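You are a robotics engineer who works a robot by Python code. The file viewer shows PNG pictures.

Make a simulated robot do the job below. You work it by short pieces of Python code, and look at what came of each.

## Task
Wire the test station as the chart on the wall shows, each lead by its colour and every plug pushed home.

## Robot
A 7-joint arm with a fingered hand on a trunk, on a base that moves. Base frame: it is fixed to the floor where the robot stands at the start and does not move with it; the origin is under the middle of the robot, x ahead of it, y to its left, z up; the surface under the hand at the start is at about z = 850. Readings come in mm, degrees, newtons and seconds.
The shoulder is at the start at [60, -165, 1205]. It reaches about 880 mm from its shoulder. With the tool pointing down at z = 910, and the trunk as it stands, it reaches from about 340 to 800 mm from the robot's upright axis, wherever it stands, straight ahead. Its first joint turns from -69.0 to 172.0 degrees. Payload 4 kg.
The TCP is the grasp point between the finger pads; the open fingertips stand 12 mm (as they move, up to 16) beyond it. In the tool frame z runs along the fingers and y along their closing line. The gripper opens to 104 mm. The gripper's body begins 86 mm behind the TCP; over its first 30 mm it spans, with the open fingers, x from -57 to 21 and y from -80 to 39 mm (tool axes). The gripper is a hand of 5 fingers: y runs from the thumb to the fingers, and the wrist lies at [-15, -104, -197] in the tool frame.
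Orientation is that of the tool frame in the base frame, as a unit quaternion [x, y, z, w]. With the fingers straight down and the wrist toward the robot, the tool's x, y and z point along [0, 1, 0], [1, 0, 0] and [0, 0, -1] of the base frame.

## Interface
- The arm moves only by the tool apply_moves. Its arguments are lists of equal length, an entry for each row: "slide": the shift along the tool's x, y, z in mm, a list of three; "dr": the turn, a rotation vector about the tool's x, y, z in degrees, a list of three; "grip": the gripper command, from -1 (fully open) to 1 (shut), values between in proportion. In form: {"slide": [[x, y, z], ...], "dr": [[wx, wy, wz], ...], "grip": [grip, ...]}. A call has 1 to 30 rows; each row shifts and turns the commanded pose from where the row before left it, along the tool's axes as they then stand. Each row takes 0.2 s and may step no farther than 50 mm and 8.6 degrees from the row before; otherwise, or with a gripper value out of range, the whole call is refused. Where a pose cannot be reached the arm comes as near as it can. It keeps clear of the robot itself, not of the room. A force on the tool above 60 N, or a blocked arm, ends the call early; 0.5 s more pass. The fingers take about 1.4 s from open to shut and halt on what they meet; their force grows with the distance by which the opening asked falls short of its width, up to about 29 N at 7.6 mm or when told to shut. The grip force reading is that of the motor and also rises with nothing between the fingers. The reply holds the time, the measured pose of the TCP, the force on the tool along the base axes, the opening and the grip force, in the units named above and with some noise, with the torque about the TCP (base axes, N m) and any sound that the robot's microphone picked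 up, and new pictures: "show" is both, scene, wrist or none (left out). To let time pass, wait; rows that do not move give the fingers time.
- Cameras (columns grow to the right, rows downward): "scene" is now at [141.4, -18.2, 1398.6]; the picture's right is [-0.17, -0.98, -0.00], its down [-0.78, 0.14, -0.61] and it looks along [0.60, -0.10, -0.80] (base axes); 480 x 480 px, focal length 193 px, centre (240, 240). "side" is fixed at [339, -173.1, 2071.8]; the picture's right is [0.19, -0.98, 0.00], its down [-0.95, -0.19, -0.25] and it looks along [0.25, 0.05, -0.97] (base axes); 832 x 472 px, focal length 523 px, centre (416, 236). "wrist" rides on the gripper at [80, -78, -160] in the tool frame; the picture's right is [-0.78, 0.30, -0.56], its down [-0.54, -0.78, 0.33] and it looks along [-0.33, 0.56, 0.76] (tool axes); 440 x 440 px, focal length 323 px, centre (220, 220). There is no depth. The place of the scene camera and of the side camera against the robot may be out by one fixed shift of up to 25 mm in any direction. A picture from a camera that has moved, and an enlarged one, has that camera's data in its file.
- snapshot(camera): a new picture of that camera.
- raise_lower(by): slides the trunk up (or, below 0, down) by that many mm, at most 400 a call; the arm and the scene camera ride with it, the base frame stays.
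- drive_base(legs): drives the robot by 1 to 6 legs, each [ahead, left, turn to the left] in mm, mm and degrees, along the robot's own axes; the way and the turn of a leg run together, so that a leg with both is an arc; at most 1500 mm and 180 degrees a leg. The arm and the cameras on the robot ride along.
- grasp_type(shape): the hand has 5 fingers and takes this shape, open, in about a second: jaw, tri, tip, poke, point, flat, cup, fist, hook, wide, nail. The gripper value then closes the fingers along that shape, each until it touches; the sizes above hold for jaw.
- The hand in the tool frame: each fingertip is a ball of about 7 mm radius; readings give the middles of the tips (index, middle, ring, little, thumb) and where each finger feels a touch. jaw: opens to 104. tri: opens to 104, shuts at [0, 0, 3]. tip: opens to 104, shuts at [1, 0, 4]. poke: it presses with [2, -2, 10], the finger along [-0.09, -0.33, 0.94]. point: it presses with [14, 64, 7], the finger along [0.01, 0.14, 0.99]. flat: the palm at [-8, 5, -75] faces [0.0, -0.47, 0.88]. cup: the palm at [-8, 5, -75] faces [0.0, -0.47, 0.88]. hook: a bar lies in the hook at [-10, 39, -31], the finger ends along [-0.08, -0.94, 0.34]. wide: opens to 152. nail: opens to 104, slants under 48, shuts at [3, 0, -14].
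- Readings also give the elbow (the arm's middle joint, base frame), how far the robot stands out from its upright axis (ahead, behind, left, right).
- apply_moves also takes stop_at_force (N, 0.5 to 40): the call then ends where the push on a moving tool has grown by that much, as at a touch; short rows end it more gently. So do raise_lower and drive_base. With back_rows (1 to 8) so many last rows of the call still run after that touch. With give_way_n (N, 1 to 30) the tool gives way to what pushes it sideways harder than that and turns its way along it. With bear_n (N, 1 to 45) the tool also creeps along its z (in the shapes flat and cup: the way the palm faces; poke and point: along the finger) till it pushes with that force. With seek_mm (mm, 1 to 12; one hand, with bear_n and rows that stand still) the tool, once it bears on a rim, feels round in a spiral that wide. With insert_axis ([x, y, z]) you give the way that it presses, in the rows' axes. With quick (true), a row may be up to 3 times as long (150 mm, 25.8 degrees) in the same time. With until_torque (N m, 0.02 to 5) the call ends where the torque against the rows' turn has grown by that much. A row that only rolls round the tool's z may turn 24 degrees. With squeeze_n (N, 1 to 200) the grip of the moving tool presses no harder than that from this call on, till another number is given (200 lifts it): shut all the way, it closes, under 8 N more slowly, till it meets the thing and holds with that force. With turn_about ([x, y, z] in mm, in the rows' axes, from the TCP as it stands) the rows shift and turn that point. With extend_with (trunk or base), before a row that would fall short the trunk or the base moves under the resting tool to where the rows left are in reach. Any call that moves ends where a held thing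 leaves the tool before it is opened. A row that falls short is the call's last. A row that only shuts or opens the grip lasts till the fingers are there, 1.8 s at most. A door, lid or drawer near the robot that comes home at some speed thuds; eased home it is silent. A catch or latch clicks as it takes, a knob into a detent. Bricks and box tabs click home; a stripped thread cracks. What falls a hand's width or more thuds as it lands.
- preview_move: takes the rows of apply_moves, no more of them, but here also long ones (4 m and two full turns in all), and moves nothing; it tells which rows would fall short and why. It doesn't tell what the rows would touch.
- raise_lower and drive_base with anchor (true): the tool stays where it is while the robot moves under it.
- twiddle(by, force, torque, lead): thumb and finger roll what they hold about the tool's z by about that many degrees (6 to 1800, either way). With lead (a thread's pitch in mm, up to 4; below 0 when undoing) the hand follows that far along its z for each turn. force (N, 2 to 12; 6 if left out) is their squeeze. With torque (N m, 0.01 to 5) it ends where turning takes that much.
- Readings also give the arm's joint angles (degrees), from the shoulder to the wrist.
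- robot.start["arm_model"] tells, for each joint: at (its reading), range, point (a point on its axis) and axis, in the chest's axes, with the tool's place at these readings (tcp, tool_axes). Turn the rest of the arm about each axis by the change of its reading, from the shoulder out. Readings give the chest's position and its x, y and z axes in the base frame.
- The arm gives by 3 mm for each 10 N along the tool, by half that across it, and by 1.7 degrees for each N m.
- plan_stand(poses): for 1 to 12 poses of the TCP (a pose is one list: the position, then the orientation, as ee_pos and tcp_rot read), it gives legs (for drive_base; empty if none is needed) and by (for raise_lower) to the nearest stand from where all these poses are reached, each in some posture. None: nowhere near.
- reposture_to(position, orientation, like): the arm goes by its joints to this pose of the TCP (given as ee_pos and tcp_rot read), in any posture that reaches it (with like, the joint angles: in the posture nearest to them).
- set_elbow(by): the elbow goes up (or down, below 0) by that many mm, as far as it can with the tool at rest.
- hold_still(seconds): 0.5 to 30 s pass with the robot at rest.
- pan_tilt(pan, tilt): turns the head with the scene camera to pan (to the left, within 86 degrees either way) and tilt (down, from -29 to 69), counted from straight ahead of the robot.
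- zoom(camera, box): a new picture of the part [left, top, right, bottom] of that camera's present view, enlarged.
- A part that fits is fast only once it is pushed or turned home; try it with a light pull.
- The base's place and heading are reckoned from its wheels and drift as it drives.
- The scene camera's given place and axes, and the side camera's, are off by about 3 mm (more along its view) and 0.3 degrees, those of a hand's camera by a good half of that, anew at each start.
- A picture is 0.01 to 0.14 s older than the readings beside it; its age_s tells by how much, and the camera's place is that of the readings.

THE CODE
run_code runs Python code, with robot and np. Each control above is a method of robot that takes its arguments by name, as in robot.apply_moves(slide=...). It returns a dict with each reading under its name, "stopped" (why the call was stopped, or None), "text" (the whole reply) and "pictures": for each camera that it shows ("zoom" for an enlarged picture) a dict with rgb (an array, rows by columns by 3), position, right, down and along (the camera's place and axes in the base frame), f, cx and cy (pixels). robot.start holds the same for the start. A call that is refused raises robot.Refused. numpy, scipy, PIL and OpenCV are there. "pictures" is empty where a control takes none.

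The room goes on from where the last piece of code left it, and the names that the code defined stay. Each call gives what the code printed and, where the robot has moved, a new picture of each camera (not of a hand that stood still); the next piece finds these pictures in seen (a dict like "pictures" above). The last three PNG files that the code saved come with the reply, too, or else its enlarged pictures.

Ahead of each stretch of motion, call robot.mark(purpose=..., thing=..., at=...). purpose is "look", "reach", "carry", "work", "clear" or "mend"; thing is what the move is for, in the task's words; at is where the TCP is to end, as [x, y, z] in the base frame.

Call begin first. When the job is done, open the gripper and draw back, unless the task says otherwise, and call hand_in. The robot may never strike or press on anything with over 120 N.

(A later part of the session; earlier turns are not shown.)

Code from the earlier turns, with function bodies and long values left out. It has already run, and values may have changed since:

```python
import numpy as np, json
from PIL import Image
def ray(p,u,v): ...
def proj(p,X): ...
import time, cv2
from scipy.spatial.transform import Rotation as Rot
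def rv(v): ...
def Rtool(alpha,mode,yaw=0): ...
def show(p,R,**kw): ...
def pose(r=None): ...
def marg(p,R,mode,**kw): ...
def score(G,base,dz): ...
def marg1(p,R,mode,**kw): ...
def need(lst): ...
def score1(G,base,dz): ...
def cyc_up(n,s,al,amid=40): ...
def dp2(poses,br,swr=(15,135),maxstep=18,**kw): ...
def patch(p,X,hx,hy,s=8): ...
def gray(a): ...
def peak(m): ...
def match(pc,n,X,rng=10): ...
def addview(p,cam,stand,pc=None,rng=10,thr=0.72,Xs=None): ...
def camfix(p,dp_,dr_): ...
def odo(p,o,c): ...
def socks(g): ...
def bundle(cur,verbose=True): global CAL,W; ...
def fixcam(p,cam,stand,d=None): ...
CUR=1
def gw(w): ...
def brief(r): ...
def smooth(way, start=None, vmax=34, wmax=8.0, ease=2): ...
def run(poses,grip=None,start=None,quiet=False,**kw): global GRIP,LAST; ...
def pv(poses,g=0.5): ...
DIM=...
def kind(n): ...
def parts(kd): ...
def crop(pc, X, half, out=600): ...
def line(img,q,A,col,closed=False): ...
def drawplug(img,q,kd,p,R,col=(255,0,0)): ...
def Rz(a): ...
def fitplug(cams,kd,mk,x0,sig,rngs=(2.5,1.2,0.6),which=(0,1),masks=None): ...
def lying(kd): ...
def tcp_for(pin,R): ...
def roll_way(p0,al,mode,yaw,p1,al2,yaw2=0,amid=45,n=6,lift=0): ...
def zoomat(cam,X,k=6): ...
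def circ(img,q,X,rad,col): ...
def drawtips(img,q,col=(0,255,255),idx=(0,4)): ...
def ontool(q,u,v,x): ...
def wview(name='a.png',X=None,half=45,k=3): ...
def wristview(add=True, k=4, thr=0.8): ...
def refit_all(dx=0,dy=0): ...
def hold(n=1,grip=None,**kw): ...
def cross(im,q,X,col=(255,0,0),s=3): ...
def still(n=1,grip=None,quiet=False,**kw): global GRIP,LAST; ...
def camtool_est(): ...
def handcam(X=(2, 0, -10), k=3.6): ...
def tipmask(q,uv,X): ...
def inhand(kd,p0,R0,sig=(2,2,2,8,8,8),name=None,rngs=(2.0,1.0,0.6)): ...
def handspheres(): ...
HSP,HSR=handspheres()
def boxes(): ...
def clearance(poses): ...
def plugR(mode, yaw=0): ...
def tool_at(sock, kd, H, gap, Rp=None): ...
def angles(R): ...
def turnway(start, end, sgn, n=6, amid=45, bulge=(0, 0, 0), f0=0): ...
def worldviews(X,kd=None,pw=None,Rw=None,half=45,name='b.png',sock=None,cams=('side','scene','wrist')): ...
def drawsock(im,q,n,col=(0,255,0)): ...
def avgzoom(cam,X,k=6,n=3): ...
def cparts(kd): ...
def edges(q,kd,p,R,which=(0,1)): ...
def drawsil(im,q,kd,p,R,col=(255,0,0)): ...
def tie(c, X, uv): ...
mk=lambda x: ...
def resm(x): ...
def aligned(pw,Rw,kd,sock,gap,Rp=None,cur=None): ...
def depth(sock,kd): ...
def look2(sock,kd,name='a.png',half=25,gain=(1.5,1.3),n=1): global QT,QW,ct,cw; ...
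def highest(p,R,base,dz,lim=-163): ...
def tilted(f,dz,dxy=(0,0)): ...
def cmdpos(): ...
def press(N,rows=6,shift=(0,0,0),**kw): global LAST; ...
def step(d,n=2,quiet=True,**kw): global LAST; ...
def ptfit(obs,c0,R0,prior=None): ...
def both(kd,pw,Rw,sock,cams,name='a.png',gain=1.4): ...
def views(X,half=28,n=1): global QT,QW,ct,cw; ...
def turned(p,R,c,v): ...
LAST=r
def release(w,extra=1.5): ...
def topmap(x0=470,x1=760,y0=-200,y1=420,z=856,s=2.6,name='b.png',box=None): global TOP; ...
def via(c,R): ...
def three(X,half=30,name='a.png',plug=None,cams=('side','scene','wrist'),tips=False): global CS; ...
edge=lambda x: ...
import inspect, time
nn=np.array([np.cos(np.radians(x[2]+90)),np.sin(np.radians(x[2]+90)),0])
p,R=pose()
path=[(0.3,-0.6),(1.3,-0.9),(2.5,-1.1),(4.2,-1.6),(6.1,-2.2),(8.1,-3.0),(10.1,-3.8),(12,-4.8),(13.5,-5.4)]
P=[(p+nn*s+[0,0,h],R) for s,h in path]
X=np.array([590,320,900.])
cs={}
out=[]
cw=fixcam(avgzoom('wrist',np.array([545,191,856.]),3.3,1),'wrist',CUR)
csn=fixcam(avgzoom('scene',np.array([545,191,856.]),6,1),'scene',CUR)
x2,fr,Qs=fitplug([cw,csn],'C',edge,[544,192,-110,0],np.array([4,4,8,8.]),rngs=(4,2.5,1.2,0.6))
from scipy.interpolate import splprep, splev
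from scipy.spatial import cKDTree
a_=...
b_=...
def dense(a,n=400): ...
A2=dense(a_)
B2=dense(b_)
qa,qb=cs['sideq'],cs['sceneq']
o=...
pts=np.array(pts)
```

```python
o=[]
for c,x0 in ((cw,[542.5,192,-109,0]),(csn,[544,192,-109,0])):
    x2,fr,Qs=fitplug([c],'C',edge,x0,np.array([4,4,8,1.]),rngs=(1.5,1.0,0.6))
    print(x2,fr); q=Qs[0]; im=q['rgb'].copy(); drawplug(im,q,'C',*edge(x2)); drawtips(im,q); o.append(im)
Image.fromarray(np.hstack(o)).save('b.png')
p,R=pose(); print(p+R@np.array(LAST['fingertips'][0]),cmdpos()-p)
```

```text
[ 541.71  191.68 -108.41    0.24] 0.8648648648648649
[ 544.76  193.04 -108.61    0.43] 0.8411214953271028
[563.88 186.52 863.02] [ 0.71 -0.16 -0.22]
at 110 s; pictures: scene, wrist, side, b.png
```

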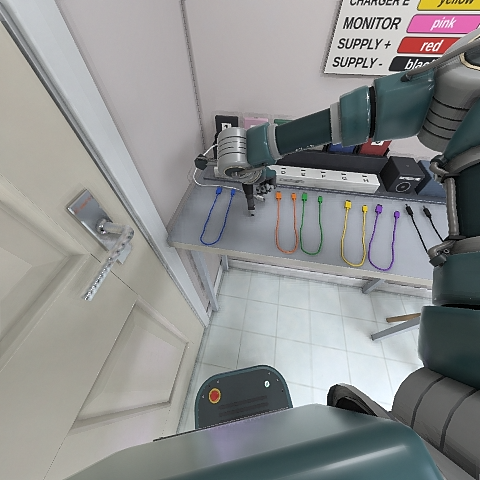

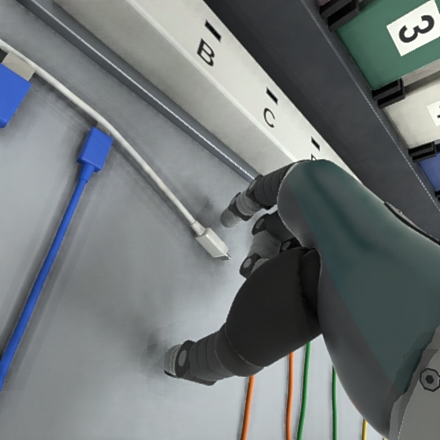

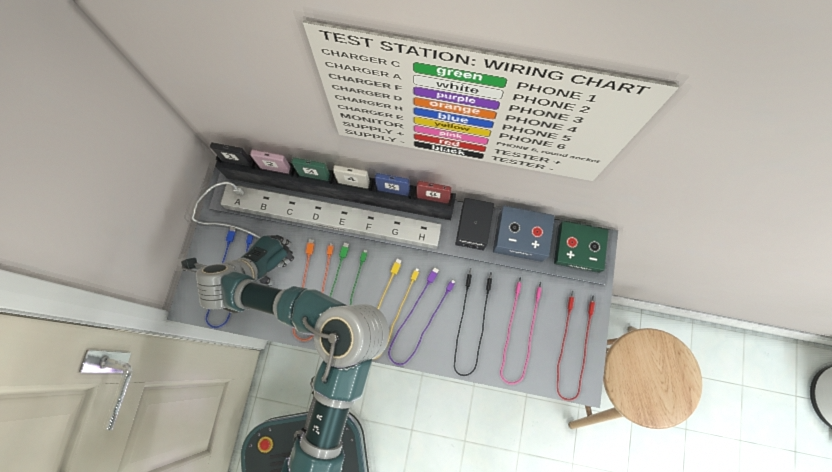

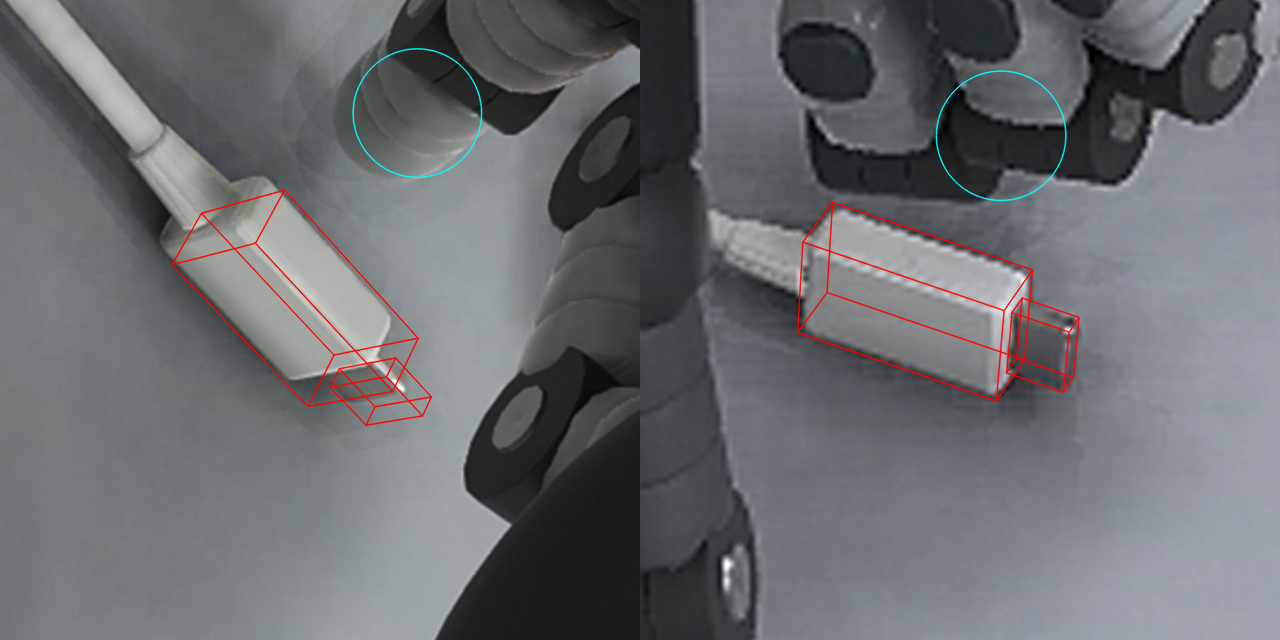

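```python
x=np.array([544.1,193.4,-108.5,0]); pc=np.array([x[0],x[1],0]); nn=np.array([np.cos(np.radians(x[2]+90)),np.sin(np.radians(x[2]+90)),0]); uu=np.array([np.cos(np.radians(x[2])),np.sin(np.radians(x[2])),0])
p,R=pose(); tip=np.array(LAST['fingertips'][0]); off=R@tip
T=lambda s,h,u=0:(pc+nn*(s+3.5)+uu*u+[0,0,850+h]-off,R)
robot.mark(purpose='mend',thing='white lead, small plug',at=T(-2.8,18)[0].tolist())
P=smooth([T(10,20),T(1,23),T(-3.2,22)],vmax=7,ease=1)
run(P,quiet=True)
p,R_=pose(); b=p+off; print('s',(b-pc)@nn-3.5,'u',(b-pc)@uu,b[2]-850)
run([T(-3,20.5),T(-2.8,19),T(-2.8,17.7),T(-2.8,16.8)],stop_at_force=2.0); still(2)
p,R_=pose(); b=p+off; print('s',(b-pc)@nn-3.5,'u',(b-pc)@uu,b[2]-850)
three(np.array([544,193,860]),half=30,name='a.png',tips=True)
```

```text
s -2.1290456435071397 u -0.2652927283781483 21.519072256199706
t 112.6 p [497.2, 202.1, 872.5] F [0.0, 0.5, 2.7] T [-0.06, -0.09, -0.01] w 83.6 ff 0.1 q [114, 28, -122, 106, -108, 86, -76] el [374, -42, 1191]
   > touch: [[0.8, 47.5, 10.2], -, -, -, -]
   > joints allow a turn about the tool's z of: [280.0, -70.0]
   > stopped in row 4: the force on the tool changed by as much as was asked; the commanded pose now lies on the row's line, as far along as the tool got
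   tips [0.2, 47.7, 4.2] [0.0, -48.8, 2.4]
   err [-0.48 -0.96  1.72] [ 0.06 -0.25  0.02]
t 113.5 p [497.1, 201.9, 872.2] F [0.1, -0.3, 2.4] T [0.0, -0.11, -0.01] w 82.0 ff 0.0 q [114, 28, -122, 106, -108, 86, -76] el [374, -42, 1191]
   > mean force: [0.13, -0.11, 1.64]
   > touch: [[-0.2, 48.2, 8.8], -, -, -, -]
   > joints allow a turn about the tool's z of: [280.0, -70.0]
   tips [-0.5, 47.8, 4.9] [0.0, -48.8, 2.4]
s -2.9811008075890486 u 1.2851917111958855 18.219072256199752
at 114 s; pictures: scene, wrist, side, a.png
```

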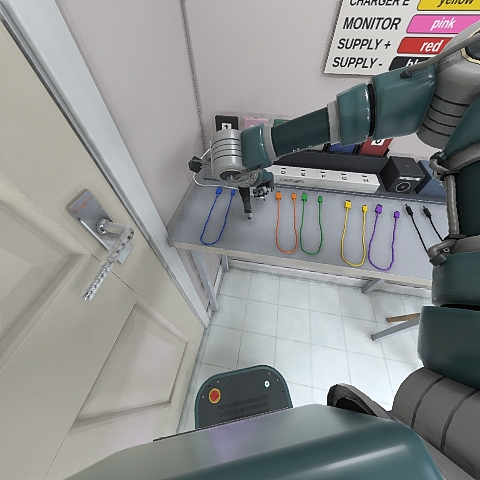

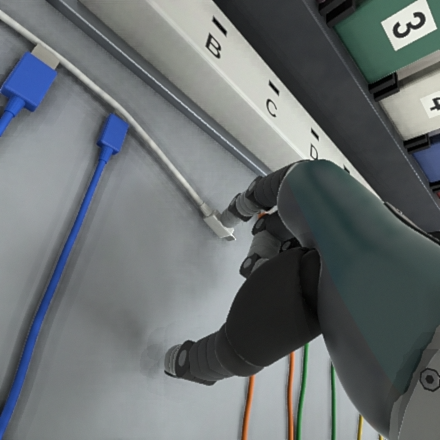

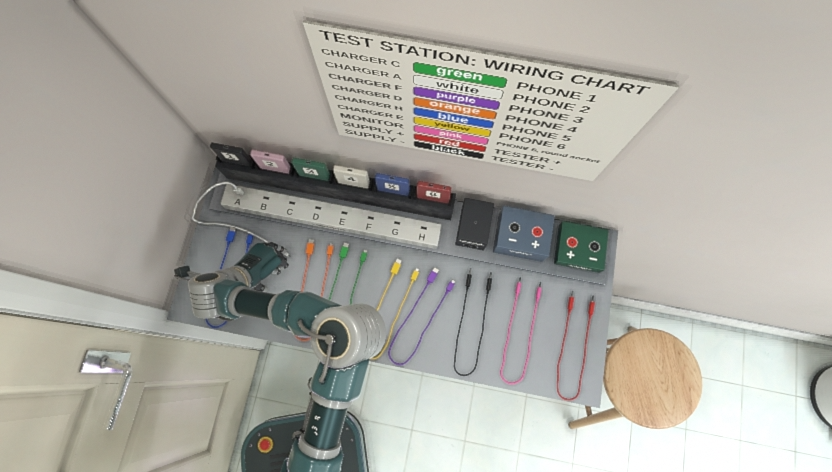

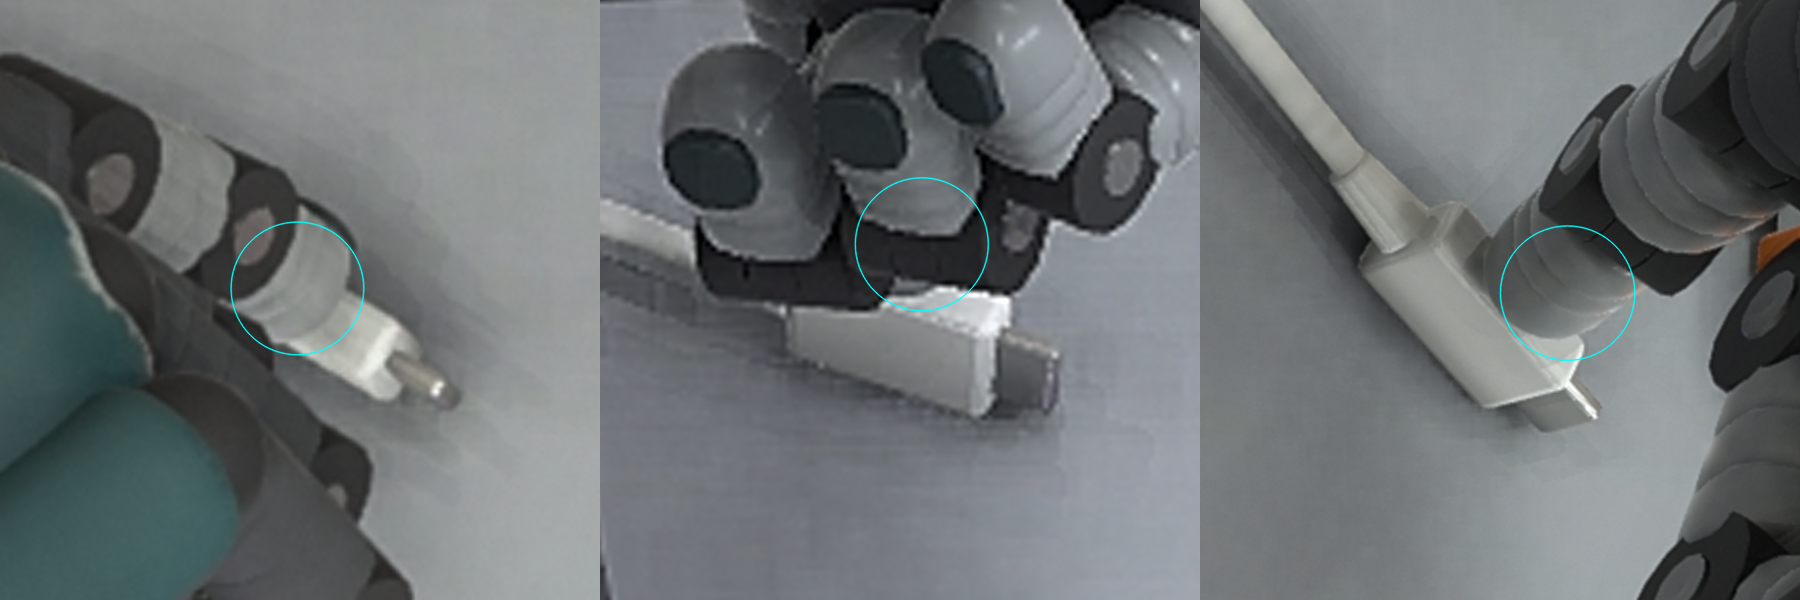

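```python
p,R=pose()
path=[(1.2,0),(3.2,0),(5,-0.2),(7,-0.5),(9,-1.1),(11,-2.2),(13,-3.8),(14.6,-5.6),(15.6,-7.2)]
P=[(p+nn*s+[0,0,h],R) for s,h in path]
run(P,stop_at_force=7); still(2)
three(np.array([553,190,858]),half=30,name='a.png',tips=True)
```

```text
t 115.8 p [512.8, 197.3, 863.4] F [0.7, -1.0, -0.1] T [0.01, -0.01, -0.01] w 82.0 ff 0.1 q [113, 29, -122, 104, -109, 84, -78] el [370, -49, 1187]
   > joints allow a turn about the tool's z of: [280.0, -70.0]
   tips [-0.5, 47.8, 4.9] [0.0, -48.8, 2.4]
   err [ 0.91  0.35 -1.6 ] [-0.06  0.27  0.14]
t 116.7 p [512.7, 197.4, 863.6] F [-0.8, -0.3, -0.5] T [-0.01, 0.02, 0.01] w 81.7 ff 0.2 q [113, 29, -122, 104, -109, 84, -78] el [370, -49, 1187]
   > mean force: [0.35, 0.0, -0.15]
   > joints allow a turn about the tool's z of: [280.0, -70.0]
   tips [-0.5, 47.8, 4.9] [0.0, -48.8, 2.4]
at 117 s; pictures: scene, wrist, side, a.png
```

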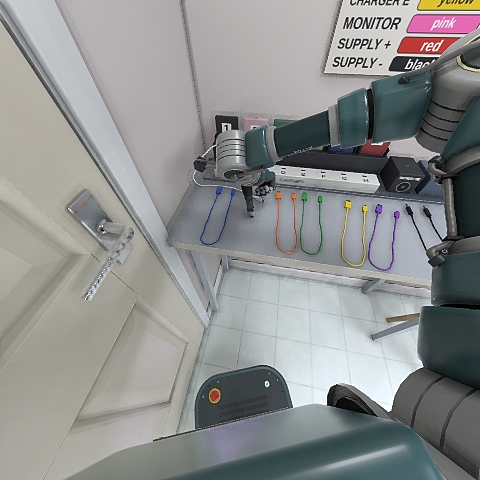

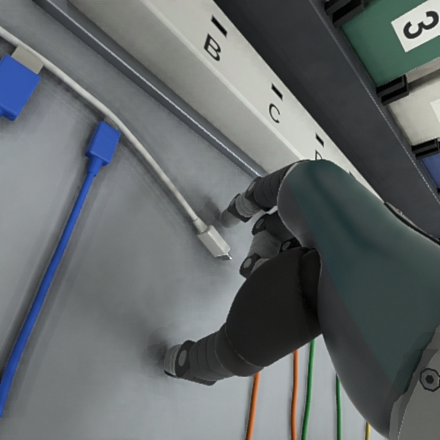

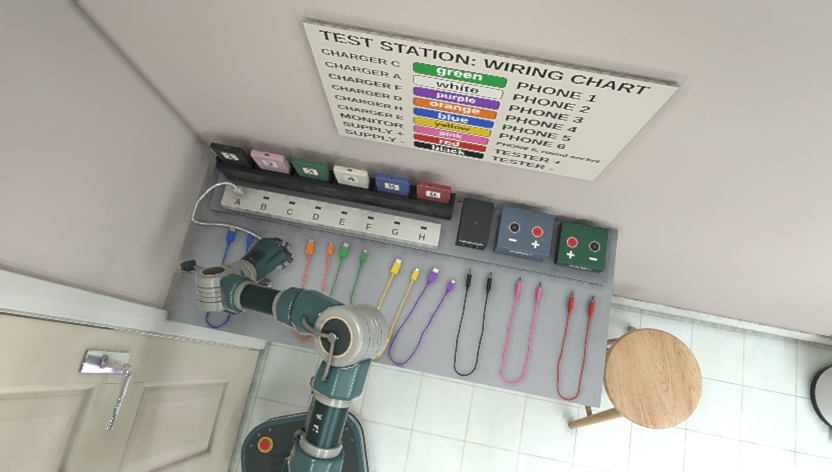

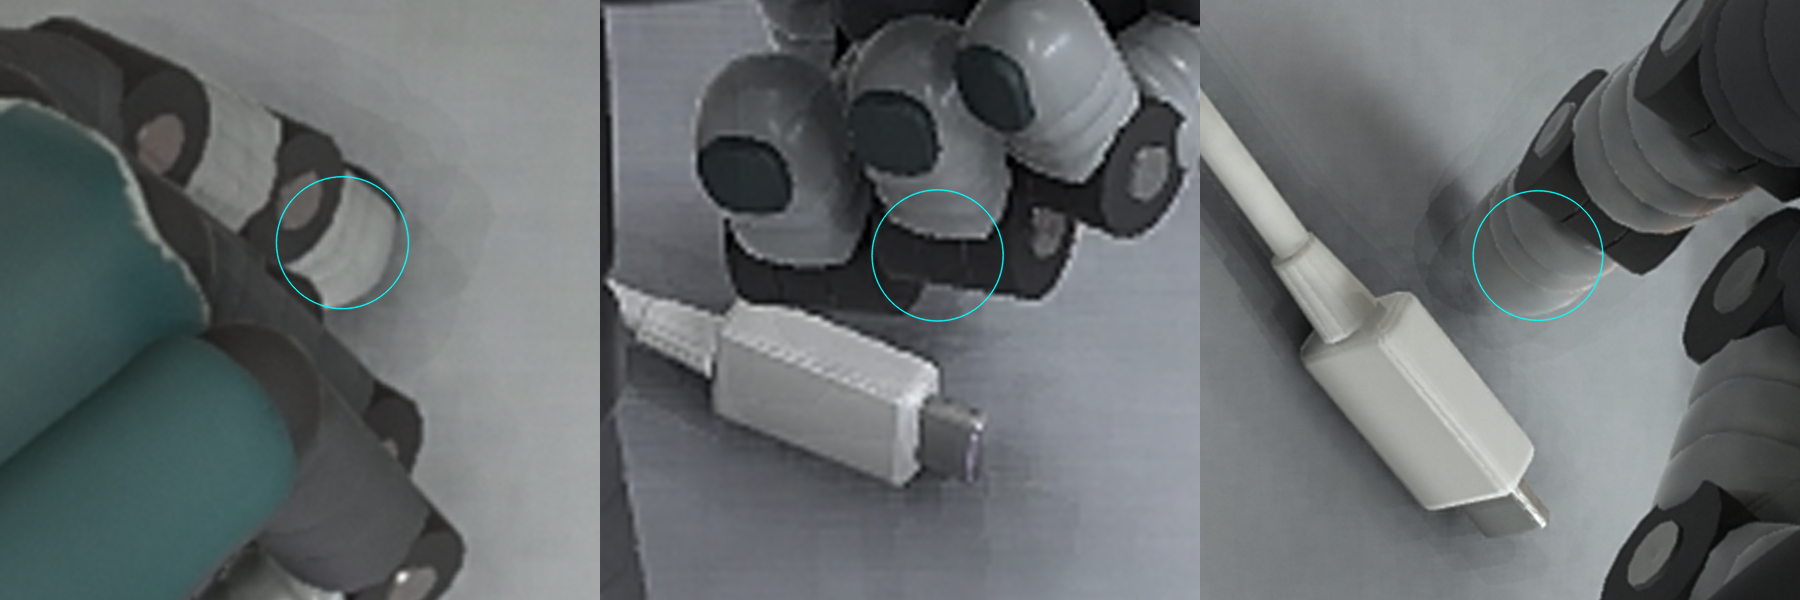

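```python
print(boxes())
print(HSP, HSR)
cw=fixcam(avgzoom('wrist',np.array([545,191,856.]),3.3,1),'wrist',CUR); csn=fixcam(avgzoom('scene',np.array([545,191,856.]),6,1),'scene',CUR)
o=[]
for c,x0 in ((cw,[542,196,-112,-5]),(csn,[544,196,-112,-5])):
    x2,fr,Qs=fitplug([c],'C',edge,x0,np.array([4,4,8,10.]),rngs=(2,1.5,1.0,0.6))
    print(x2,fr); q=Qs[0]; im=q['rgb'].copy(); drawplug(im,q,'C',*edge(x2)); drawtips(im,q); o.append(im)
Image.fromarray(np.hstack(o)).save('b.png')
topmap(330,620,-560,420,852,s=1.7,name='a.png');
```

```text
{'table': (array([ 338., -580.,  800.]), array([756. , 420. , 850.2])), 'wall': (array([  753., -2000.,     0.]), array([ 900.,  900., 2500.])), 'left': (array([-500.,  422.,    0.]), array([ 900.,  600., 2500.])), 'charger': (array([ 619.26, -160.29,  850.  ]), array([674.26, 359.64, 894.79])), 'rack': (array([ 697.36, -188.  ,  850.  ]), array([753., 381., 936.])), 'phones': (array([ 713.36, -170.  ,  900.  ]), array([ 725.36,  370.  , 1016.06])), 'mon': (array([ 638., -271.,  850.]), array([ 740. , -200. ,  925.9])), 'sup': (array([ 639., -411.,  850.]), array([ 740.  , -289.  ,  920.79])), 'tes': (array([ 639., -546.,  850.]), array([ 740.  , -436.  ,  890.68])), 'board': (array([ 614., -562.,  850.]), array([750. , 400. , 855.5]))}
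[[   3.     13.    -13.  ]
 [   3.     22.    -14.5 ]
 [   3.     31.    -16.  ]
 [   3.     31.    -16.  ]
 [   3.     37.5   -27.  ]
 [   3.     44.    -38.  ]
 [   3.     44.    -38.  ]
 [   3.5    33.    -56.5 ]
 [   4.     22.    -75.  ]
 [   3.    -14.    -14.  ]
 [   2.5   -26.5   -16.  ]
 [   2.    -39.    -18.  ]
 [   2.    -39.    -18.  ]
 [   3.    -40.5   -34.  ]
 [   4.    -42.    -50.  ]
 [   4.    -42.    -50.  ]
 [   5.    -37.    -70.  ]
 [   6.    -32.    -90.  ]
 [  -9.      3.    -30.  ]
 [ -10.5    17.5   -29.  ]
 [ -12.     32.    -28.  ]
 [ -26.      0.    -38.  ]
 [ -28.5    11.5   -36.  ]
 [ -31.     23.    -34.  ]
 [ -40.     -5.    -52.  ]
 [ -43.5     3.5   -49.  ]
 [ -47.     12.    -46.  ]
 [ -12.     32.    -28.  ]
 [ -12.5    30.    -50.  ]
 [ -13.     28.    -72.  ]
 [ -31.     23.    -34.  ]
 [ -31.     22.5   -55.  ]
 [ -31.     22.    -76.  ]
 [ -47.     12.    -46.  ]
 [ -47.5    13.    -63.  ]
 [ -48.     14.    -80.  ]
 [   0.     15.    -82.  ]
 [  -2.     -5.    -98.5 ]
 [  -4.    -25.   -115.  ]
 [ -20.     15.    -82.  ]
 [ -19.     -5.    -98.5 ]
 [ -18.    -25.   -115.  ]
 [ -40.     15.    -82.  ]
 [ -36.     -5.    -98.5 ]
 [ -32.    -25.   -115.  ]
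 [ -15.    -35.   -110.  ]
 [ -15.    -53.5  -131.5 ]
 [ -15.    -72.   -153.  ]
 [ -15.   -104.   -197.  ]
 [  86.    -88.   -174.  ]
 [  20.    -88.   -174.  ]
 [  36.67  -88.   -174.  ]
 [  53.33  -88.   -174.  ]
 [  70.    -88.   -174.  ]] [ 7.    7.5   8.    8.    8.75  9.5   9.5   9.75 10.    7.5   8.5   9.5   9.5  10.75 12.   14.   17.   20.    8.    8.75  9.5   8.    8.75  9.5   8.    8.75
  9.5   9.5   9.75 10.    9.5   9.75 10.    9.5   9.75 10.   18.   20.   22.   18.   20.   22.   18.   20.   22.   30.   34.   38.   58.   18.    7.    7.
  7.    7.  ]
[ 539.24  196.2  -112.85   -1.07] 0.9313725490196079
[ 545.35  196.58 -119.95  -24.13] 0.5769230769230769
at 117 s; pictures: b.png, a.png
```

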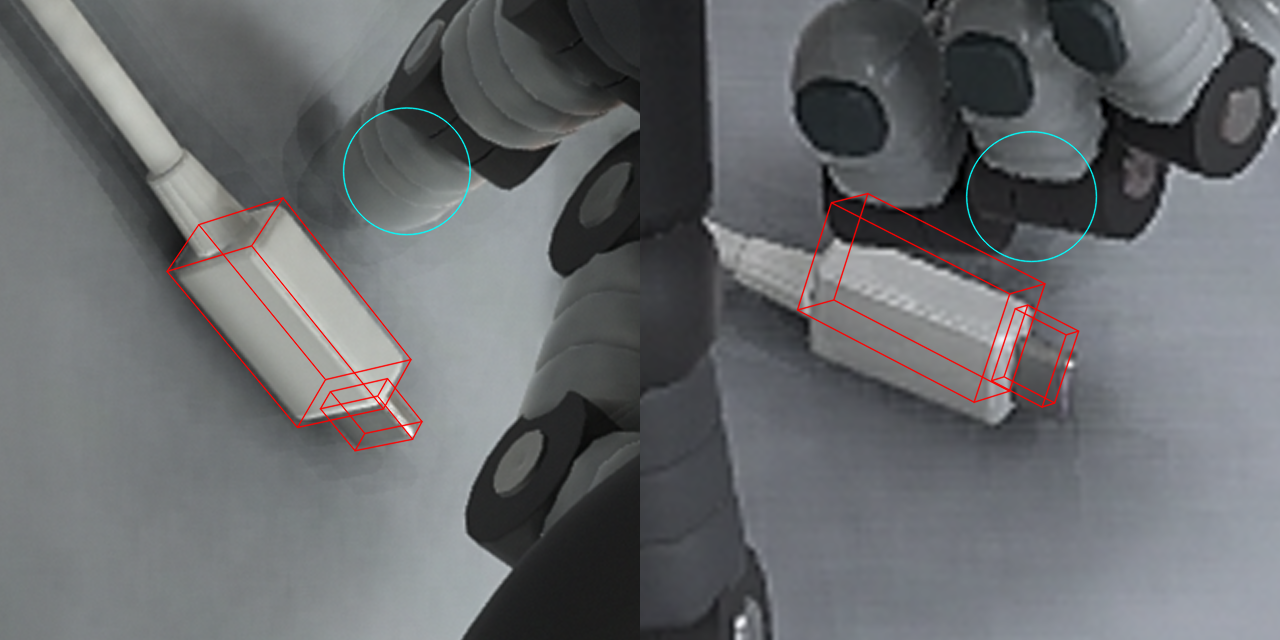

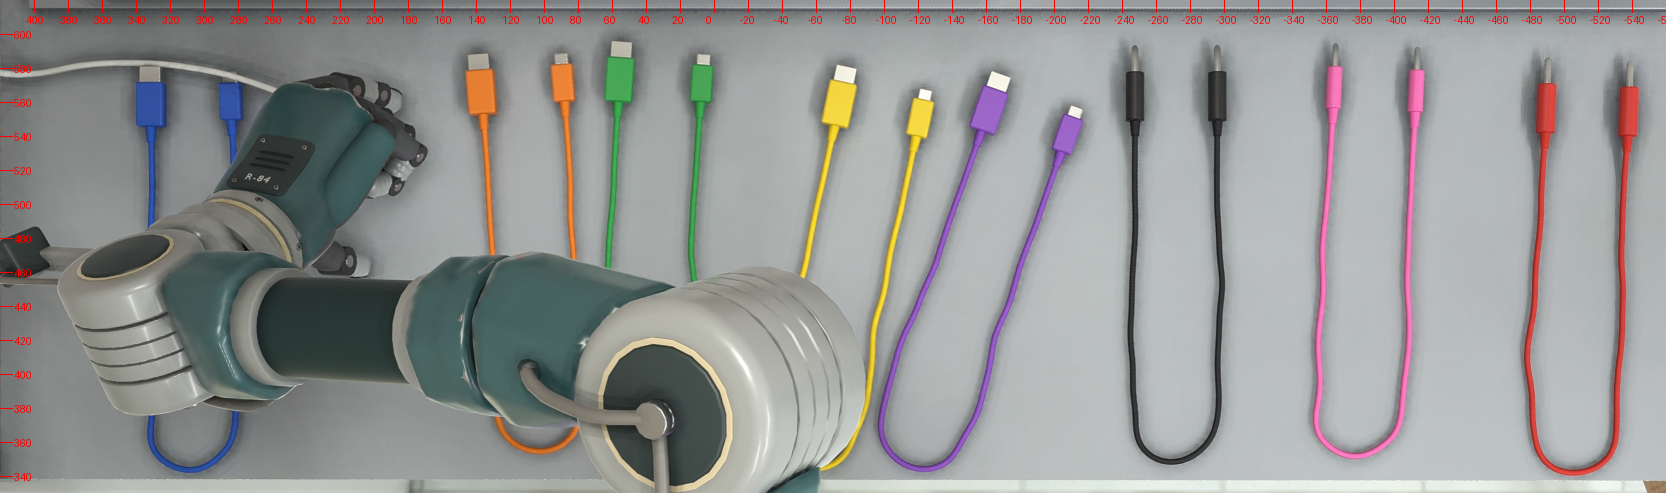

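```python
BX=boxes(); BX['wall']=(np.array([758,-2000,0.]),np.array([900,900,2500.])); BX['left']=(np.array([-500,420,0.]),np.array([900,600,2500.]))
BLO=np.array([v[0] for v in BX.values()]); BHI=np.array([v[1] for v in BX.values()])
def skew(v):
    S=np.zeros(v.shape[:-1]+(3,3)); S[...,0,1]=-v[...,2];S[...,0,2]=v[...,1];S[...,1,0]=v[...,2];S[...,1,2]=-v[...,0];S[...,2,0]=-v[...,1];S[...,2,1]=v[...,0]; return S
class Lead:
    # chain: plug 1 (body 0), N links, plug 2; forces in units of the weight of 1 mm of cable
    def __init__(s,k1,k2,c1,yaw,side=-1,ell=50,cr=0.7,m=None,mu=0.5,N=24,L=427,mem=1.0):
        s.k=(k1,k2); s.N=N; s.l=L/N; s.mu=mu; s.B=ell**3; s.K=np.array([cr,1,1])*s.B/s.l
        m=m or {'A':450,'C':230,'B':350,'J':250}; s.m=np.r_[m[k1],np.full(N,s.l),m[k2]]
        sj=np.arange(N+1)*s.l; th=lambda t:np.pi*np.clip((t-(L/2-37.7))/75.4,0,1)
        a=th(sj+s.l/2)-th(sj-s.l/2); s.e0=np.zeros((N+1,3)); s.e0[:,2]=-side*a
        s.Q=Rot.from_rotvec(s.e0).as_matrix(); s.e0=s.e0*mem
        s.R0=Rz(yaw+180); s.p0=np.array([c1[0],c1[1],850.2+DIM[k1]['T']/2]); s.hold={}; s.sph=None
        pts=[];bd=[];rr=[]
        for b,kd,sg in ((0,k1,-1),(N+1,k2,1)):
            d=DIM[kd]; o=0 if b==0 else d['L']/2
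            if kd in 'AC':
                for i in (-1,1):
                    for j in (-1,1):
                        for X in ((-d['L']/2,i*d['W']/2,j*d['T']/2),(d['L']/2,i*d['W']/2,j*d['T']/2),(sg*(d['L']/2+d['l']),i*d['w']/2,j*d['t']/2)): pts.append(np.array(X)+[o,0,0]); bd.append(b); rr.append(0)
            else:
                for X,r_ in ((-d['L']/2+3,d['W']/2),(d['L']/2-3,d['W']/2),(sg*(d['L']/2+d['l']),d['w']/2)): pts.append(np.array([X+o,0,0])); bd.append(b); rr.append(r_)
        for b in range(1,N+1):
            for f in (0.5,1.0): pts.append(np.array([s.l*f,0,0])); bd.append(b); rr.append(1.8)
        s.pts=np.array(pts); s.bd=np.array(bd); s.rr=np.array(rr); s.anc=None; s.fk()
    def fk(s):
        N=s.N; R=np.empty((N+2,3,3)); R[0]=s.R0
        for j in range(N+1): R[j+1]=R[j]@s.Q[j]
        ln=np.r_[DIM[s.k[0]]['L']/2,np.full(N,s.l)]; s.R=R; s.P=np.vstack([s.p0,s.p0+np.cumsum(R[:-1,:,0]*ln[:,None],0)])
        s.X=s.P[s.bd]+np.einsum('nij,nj->ni',R[s.bd],s.pts)
        s.G=s.P+R[:,:,0]*np.r_[0,np.full(N,s.l/2),DIM[s.k[1]]['L']/2][:,None]
    def plug(s,i): return (s.G[0],s.R[0]@Rz(180)) if i==0 else (s.G[-1],s.R[-1])
    def jac(s,X,bd):
        M=(np.arange(s.N+2)[None,:]<=bd[:,None]); J=-skew(X[:,None]-s.P[None])*M[...,None,None]
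        return np.concatenate([np.broadcast_to(np.eye(3),(len(X),3,3)),J.transpose(0,2,1,3).reshape(len(X),3,-1)],2)
    def it(s,damp=0.06,mx=3.0):
        N=s.N; n=3+3*(N+2); Jg=s.jac(s.G,np.arange(N+2)); g=-(Jg[:,2]*s.m[:,None]).sum(0)
        Jf=Jg.reshape(-1,n); Hs=(Jf.T*np.repeat(s.m,3)*damp)@Jf
        e=Rot.from_matrix(s.Q).as_rotvec()-s.e0; Rm=s.R[:-1]@Rot.from_rotvec((e+s.e0)/2).as_matrix()
        Mo=np.einsum('nij,nj->ni',Rm,e*s.K); s.Mo=Mo; g[6:]-=Mo.ravel(); Kw=(Rm*s.K)@Rm.transpose(0,2,1)
        for j in range(N+1): Hs[6+3*j:9+3*j,6+3*j:9+3*j]+=Kw[j]*1.15
        Jr=lambda b:np.hstack([np.zeros((3,3))]+[np.eye(3)*(j<=b) for j in range(N+2)])
        for b in (0,N+1): J=Jr(b); Hs+=J.T@J*s.m[b]*damp*100
        lo=BLO[None]-s.X[:,None]; hi=s.X[:,None]-BHI[None]; dd=np.maximum(lo,hi); out=np.maximum(dd,0); do=np.linalg.norm(out,axis=2)
        dist=np.where(do>0,do,dd.max(2))-s.rr[:,None]; sg=np.where(hi>lo,1.,-1.)
        nr=np.where(do[...,None]>0,out*sg/np.maximum(do,1e-9)[...,None],np.eye(3)[dd.argmax(2)]*sg)
        if s.sph is not None:
            v=s.X[:,None]-s.sph[0][None]; dv=np.linalg.norm(v,axis=2); d2=dv-s.sph[1][None]-s.rr[:,None]; d2[s.skip]=99
            dist=np.hstack([dist,d2]); nr=np.concatenate([nr,v/dv[...,None]],1)
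        for i in s.hold: dist[s.bd==(0 if i==0 else N+1)]=99
        ii,kk=np.nonzero(dist<1.0); kc=400.
        if s.anc is None: s.anc=s.X.copy()
        anc=s.X.copy()
        if len(ii):
            J=s.jac(s.X[ii],s.bd[ii]); nv=nr[ii,kk]; d=dist[ii,kk]; w=0.12; fn=kc*w*np.logaddexp(0,-d/w); kn=kc/(1+np.exp(np.clip(d/w-2,-30,30)))
            t=s.X[ii]-s.anc[ii]; t-=nv*(t*nv).sum(1)[:,None]; kt=60.; ft=kt*np.linalg.norm(t,axis=1)+1e-9; mu=np.where(kk<len(BLO),s.mu,0.0); sc=np.minimum(1,mu*fn/ft)
            F=nv*fn[:,None]-kt*t*sc[:,None]; o=np.argsort(fn); anc[ii[o]]=(s.X[ii]-t*sc[:,None])[o]
            nnT=nv[:,:,None]*nv[:,None,:]; C=nnT*kn[:,None,None]+(np.eye(3)-nnT)*(np.minimum(kt,mu*fn/0.7))[:,None,None]
            g+=np.einsum('nij,ni->j',J,F); Hs+=J.reshape(-1,n).T@(C@J).reshape(-1,n)
        s.anc=anc
        for i,(pt,Rt) in s.hold.items():
            b=0 if i==0 else N+1; c,R=s.plug(i); J=Jg[b]; g+=J.T@(1e4*(pt-c)); Hs+=1e4*J.T@J
            J=Jr(b); g+=J.T@(3e6*Rot.from_matrix(Rt@R.T).as_rotvec()); Hs+=3e6*J.T@J
        dq=np.linalg.solve(Hs,g); mv=np.abs(Jf@dq).max(); dq*=min(1,mx/max(mv,1e-9),0.15/max(np.abs(dq[3:]).max(),1e-9))
        s.p0=s.p0+dq[:3]; s.R0=rv(dq[3:6])@s.R0
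        s.Q=Rot.from_rotvec(np.einsum('nji,nj->ni',s.R[:-1],dq[6:].reshape(-1,3))).as_matrix()@s.Q; s.fk(); return mv
    def relax(s,n=200,tol=0.02):
        for i in range(n):
            if s.it()<tol and i>10: break
        return i
    def move(s,i,way,res=2.0):
        for pt,Rt in way:
            c,R=s.hold.get(i) or s.plug(i); r_=Rot.from_matrix(Rt@R.T).as_rotvec(); n=int(max(np.linalg.norm(pt-c)/res,np.degrees(np.linalg.norm(r_))/res,1))
            for f in np.linspace(0,1,n+1)[1:]:
                s.hold[i]=(c+(pt-c)*f,rv(r_*f)@R); s.it(); s.it()
    def tell(s,i):
        c,R=s.plug(i); return 'c %s yaw %.0f pitch %.0f roll %.0f'%(c.round(0),np.degrees(np.arctan2(R[1,0],R[0,0])),np.degrees(np.arcsin(R[2,0])),np.degrees(np.arctan2(R[2,1],R[2,2])))
def drawleads(Ls,name='a.png',extra=None,box=(330,770,-250,430),s=1.3):
    x0,x1,y0,y1=box; w=int((y1-y0)*s); h1=int((x1-x0)*s); h2=int(290*s); im=np.full((h1+h2,w,3),255,np.uint8)
    f1=lambda X:np.c_[(y1-X[:,1])*s,(x1-X[:,0])*s].astype(np.int32); f2=lambda X:np.c_[(y1-X[:,1])*s,h1+(1130-X[:,2])*s].astype(np.int32)
    for lo,hi in BX.values():
        if hi[2]<2000:
            for f in (f1,f2): u=f(np.array([lo,hi])); cv2.rectangle(im,tuple(map(int,u[0])),tuple(map(int,u[1])),(190,190,190),1)
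    cols=[(200,0,0),(0,140,0),(0,0,220),(200,130,0),(150,0,150),(0,150,150),(90,90,90),(255,100,180)]
    for i,L in enumerate(Ls):
        for f in (f1,f2):
            cv2.polylines(im,[f(L.P[1:])],False,cols[i%8],2)
            for b in (0,L.N+1): cv2.fillConvexPoly(im,cv2.convexHull(f(L.X[L.bd==b])),cols[i%8])
    if extra is not None:
        for f in (f1,f2):
            for u in f(extra): cv2.circle(im,tuple(map(int,u)),3,(0,0,0),-1)
    Image.fromarray(im).save(name)
OBS=np.array([(650.5,347.8,958.5),(641.6,360,958),(626.6,378.6,946),(602.9,397.7,926.5),(578.7,413.7,894),(575.4,413.5,866),(577,401,855),(580.6,376,854.5),(582.7,342,855),(579.4,308,856.5),(573,281.6,861),(541,195,856)])
def seated(sock,kd): return (W[sock]+[0,0,DIM[kd]['L']/2],plugR(''))
def carry(L,i,sock,up=60,palm=False):
    kd=L.k[i]; c,R=L.plug(i); c1,R1=seated(sock,kd); r_=Rot.from_matrix(R1@R.T).as_rotvec()
    a=c+[0,0,up]; b=c1+[-0,0,35]
    L.move(i,[(a,R)]+[(a+(b-a)*f+np.array([-50,0,30])*np.sin(np.pi*f),rv(r_*f)@R) for f in np.linspace(0,1,7)[1:]]+[(c1,R1)]); L.relax()
print(plugR(''))
t0=time.time(); L=Lead('A','C',(569.5,226.6),-5.5); print(L.relax(),L.tell(0),L.tell(1),time.time()-t0)
```

```text
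[[ 0.  0. -1.]
 [ 0. -1.  0.]
 [-1.  0.  0.]]
199 c [569. 227. 854.] yaw -5 pitch 0 roll 0 c [563. 178. 854.] yaw -6 pitch 0 roll -0 1.11668062210083
at 117 s; pictures: none, as the robot has not moved
```

```python
def carry(L,i,sock,mode='B',up=60,al=None,bulge=(-60,0,30),sgn=None,hand=False):
    kd=L.k[i]; c,R=L.plug(i); yaw=np.degrees(np.arctan2(R[1,0],R[0,0]))
    if R[2,2]<0: flip=rv([np.pi,0,0])
    else: flip=np.eye(3)
    al=al or (72 if mode=='B' else 78); Rt=Rtool(al,'HS' if mode=='B' else 'TD',yaw); pt=c-Rt@np.array([-0.9,-1.8,-10]); H_=(Rt.T@(c-pt),Rt.T@R@flip)
    e=tool_at(W[sock],kd,H_,25); e2=tool_at(W[sock],kd,H_,-DIM[kd]['l']); s0=(pt+[0,0,up],Rt)
    sg=1 if mode=='B' else -1
    way=[s0]+turnway(s0,e,sg,n=8,bulge=bulge)+[e2]
    L.move(i,[(p+R_@H_[0],R_@H_[1]@flip.T) for p,R_ in way]); L.relax(300)
Ls=[]
for ell in (40,50,65,85):
    t0=time.time(); L=Lead('A','C',(569.5,226.6),-5.5,ell=ell); L.relax(20); carry(L,0,'A'); Ls.append(L); print(ell,L.tell(1),round(time.time()-t0,1))
drawleads(Ls,extra=OBS)
```

```text
40 c [564. 179. 854.] yaw 11 pitch 0 roll 0 2.4
50 c [563. 178. 854.] yaw -6 pitch 0 roll 0 2.4
65 c [564. 170. 854.] yaw -47 pitch 0 roll 0 3.2
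85 c [550. 162. 856.] yaw -83 pitch 1 roll 91 3.0
at 117 s; pictures: a.png
```

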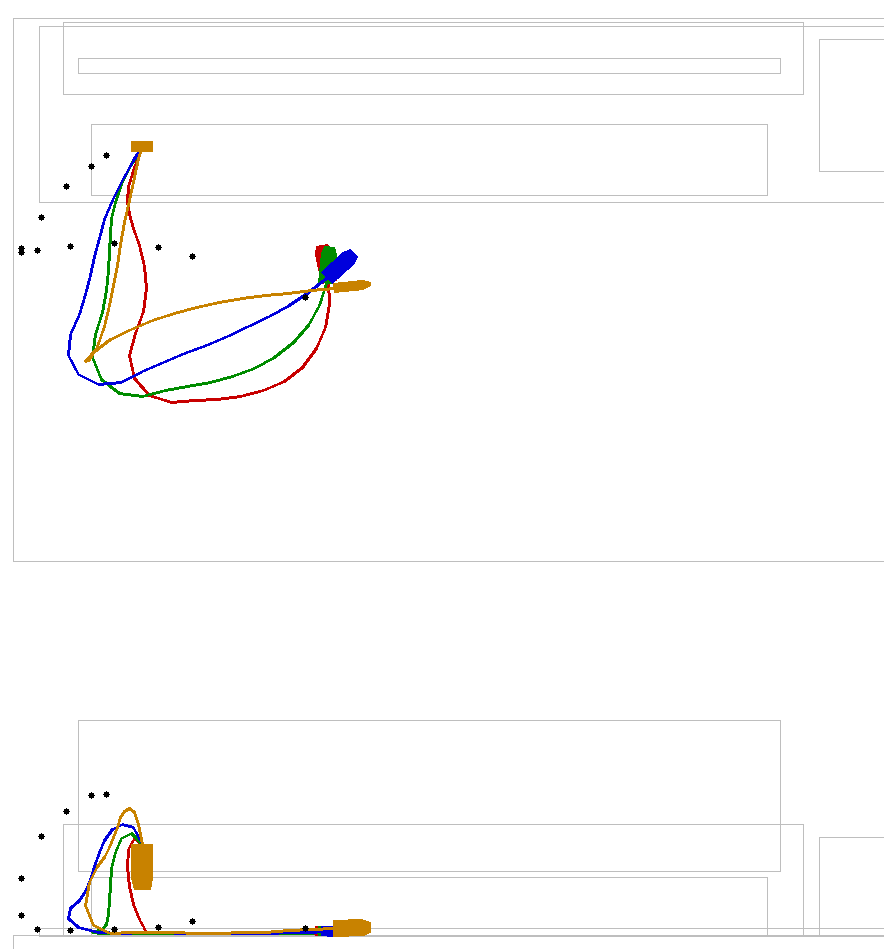

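```python
def dcurve(L,O=OBS):
    t=np.linspace(0,1,6)[:,None,None]; Pp=np.vstack([L.P,L.G[-1]]); C=(Pp[:-1]*(1-t)+Pp[1:]*t).reshape(-1,3); return cKDTree(C).query(O)[0]
Ls=[];res=[]
for ell in (80,95,115):
  for cr,mem in ((0.7,1),(1.5,1),(0.7,0.5),(0.3,1)):
    L=Lead('A','C',(569.5,226.6),-5.5,ell=ell,cr=cr,mem=mem,mu=0.4); L.relax(20); carry(L,0,'A'); res.append((dcurve(L).mean(),L)); print(ell,cr,mem,L.tell(1),dcurve(L).mean().round(1),L.P[:,2].max().round())
res.sort(key=lambda r:r[0]); drawleads([r[1] for r in res[:5]],extra=OBS)
```

```text
80 0.7 1 c [561. 166. 854.] yaw -72 pitch 1 roll 3 49.4 946.0
80 1.5 1 c [550. 162. 856.] yaw -85 pitch 1 roll 94 56.9 945.0
80 0.7 0.5 c [562. 163. 854.] yaw -70 pitch 0 roll 1 33.3 948.0
80 0.3 1 c [561. 166. 854.] yaw -71 pitch 1 roll 1 54.2 947.0
95 0.7 1 c [549. 165. 856.] yaw -90 pitch 2 roll 96 48.6 951.0
95 1.5 1 c [545. 165. 857.] yaw -95 pitch 2 roll 123 49.3 948.0
95 0.7 0.5 c [560. 162. 855.] yaw -76 pitch 1 roll 14 39.1 954.0
95 0.3 1 c [548. 168. 856.] yaw -87 pitch 1 roll 93 49.5 951.0
115 0.7 1 c [553. 198. 856.] yaw -91 pitch 0 roll 93 36.8 956.0
115 1.5 1 c [558. 211. 856.] yaw -96 pitch 0 roll 96 26.5 955.0
115 0.7 0.5 c [556. 163. 856.] yaw -78 pitch 2 roll 36 51.0 962.0
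115 0.3 1 c [549. 189. 856.] yaw -88 pitch 0 roll 93 43.4 957.0
at 117 s; pictures: a.png
```

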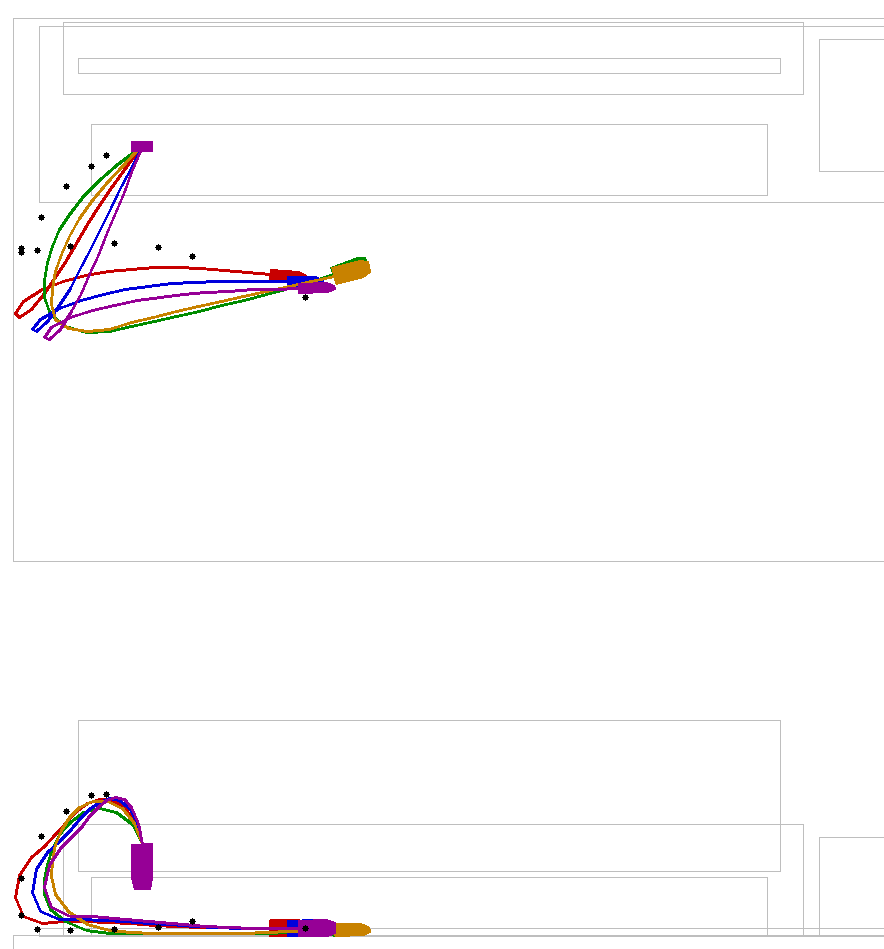

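```python
import copy
_it=Lead.it
def it2(s,damp=0.06,mx=3.0):
    return _it(s,damp,mx)
def pull(L,O,n=300,k=30.):
    # soft pull of the nearest chain points to observed points, as frictionless tubes
    import types
    for i in range(n):
        idx=np.nonzero((L.bd>0)&(L.bd<=L.N))[0]; j=idx[cKDTree(L.X[idx]).query(O)[1]]
        L.ext=(j,O,k); L.it()
    return L
import textwrap
code=textwrap.dedent(inspect.getsource(_it)).replace("    s.anc=anc\n","    s.anc=anc\n    if getattr(s,'ext',None) is not None:\n        j,O,k=s.ext; J=s.jac(s.X[j],s.bd[j]); tg=s.R[s.bd[j],:,0]; C=k*(np.eye(3)-tg[:,:,None]*tg[:,None,:]); g+=np.einsum('nij,ni->j',J,np.einsum('nij,nj->ni',C,O-s.X[j])); Hs+=J.reshape(-1,n).T@(C@J).reshape(-1,n)\n")
exec(code); Lead.it=it
Ls=[]
for ell,cr,mem in ((95,0.7,1),(105,1.5,1),(115,0.7,1),(115,1.5,1),(115,1.0,0.5)):
    L=Lead('A','C',(569.5,226.6),-5.5,ell=ell,cr=cr,mem=mem,mu=0.4); L.relax(20); carry(L,0,'A')
    L.move(1,[(np.array([541,195.5,856.2]),Rz(-112)@rv([np.pi/2,0,0]))]); pull(L,OBS[:-1],200,100.)
    c,R=L.plug(1); tq=-L.Mo[-1]@R[:,0]; print(ell,cr,mem,'d',dcurve(L).round(0),'torque about axis / (m*3.5)',tq/230/3.5,'twist deg',np.degrees(tq/(cr*ell**3)*200))
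    L.ext=None; Ls.append(L)
drawleads(Ls,extra=OBS)
```

```text
95 0.7 1 d [1. 2. 4. 1. 2. 2. 1. 3. 2. 2. 2. 1.] torque about axis / (m*3.5) 0.27535300732661655 twist deg 4.232232098080177
105 1.5 1 d [1. 2. 5. 1. 2. 2. 2. 3. 2. 2. 2. 1.] torque about axis / (m*3.5) -0.49355968823266444 twist deg -2.6219779397976763
115 0.7 1 d [2. 1. 5. 2. 2. 3. 2. 3. 3. 3. 2. 1.] torque about axis / (m*3.5) 0.488189072949362 twist deg 4.230045139418178
115 1.5 1 d [2. 1. 5. 2. 2. 3. 2. 3. 3. 3. 2. 1.] torque about axis / (m*3.5) -0.6108366633848485 twist deg -2.4699537692414486
115 1.0 0.5 d [2. 2. 6. 5. 4. 2. 2. 4. 0. 2. 2. 1.] torque about axis / (m*3.5) -1.40199065817996 twist deg -8.50354681910565
at 117 s; pictures: a.png
```

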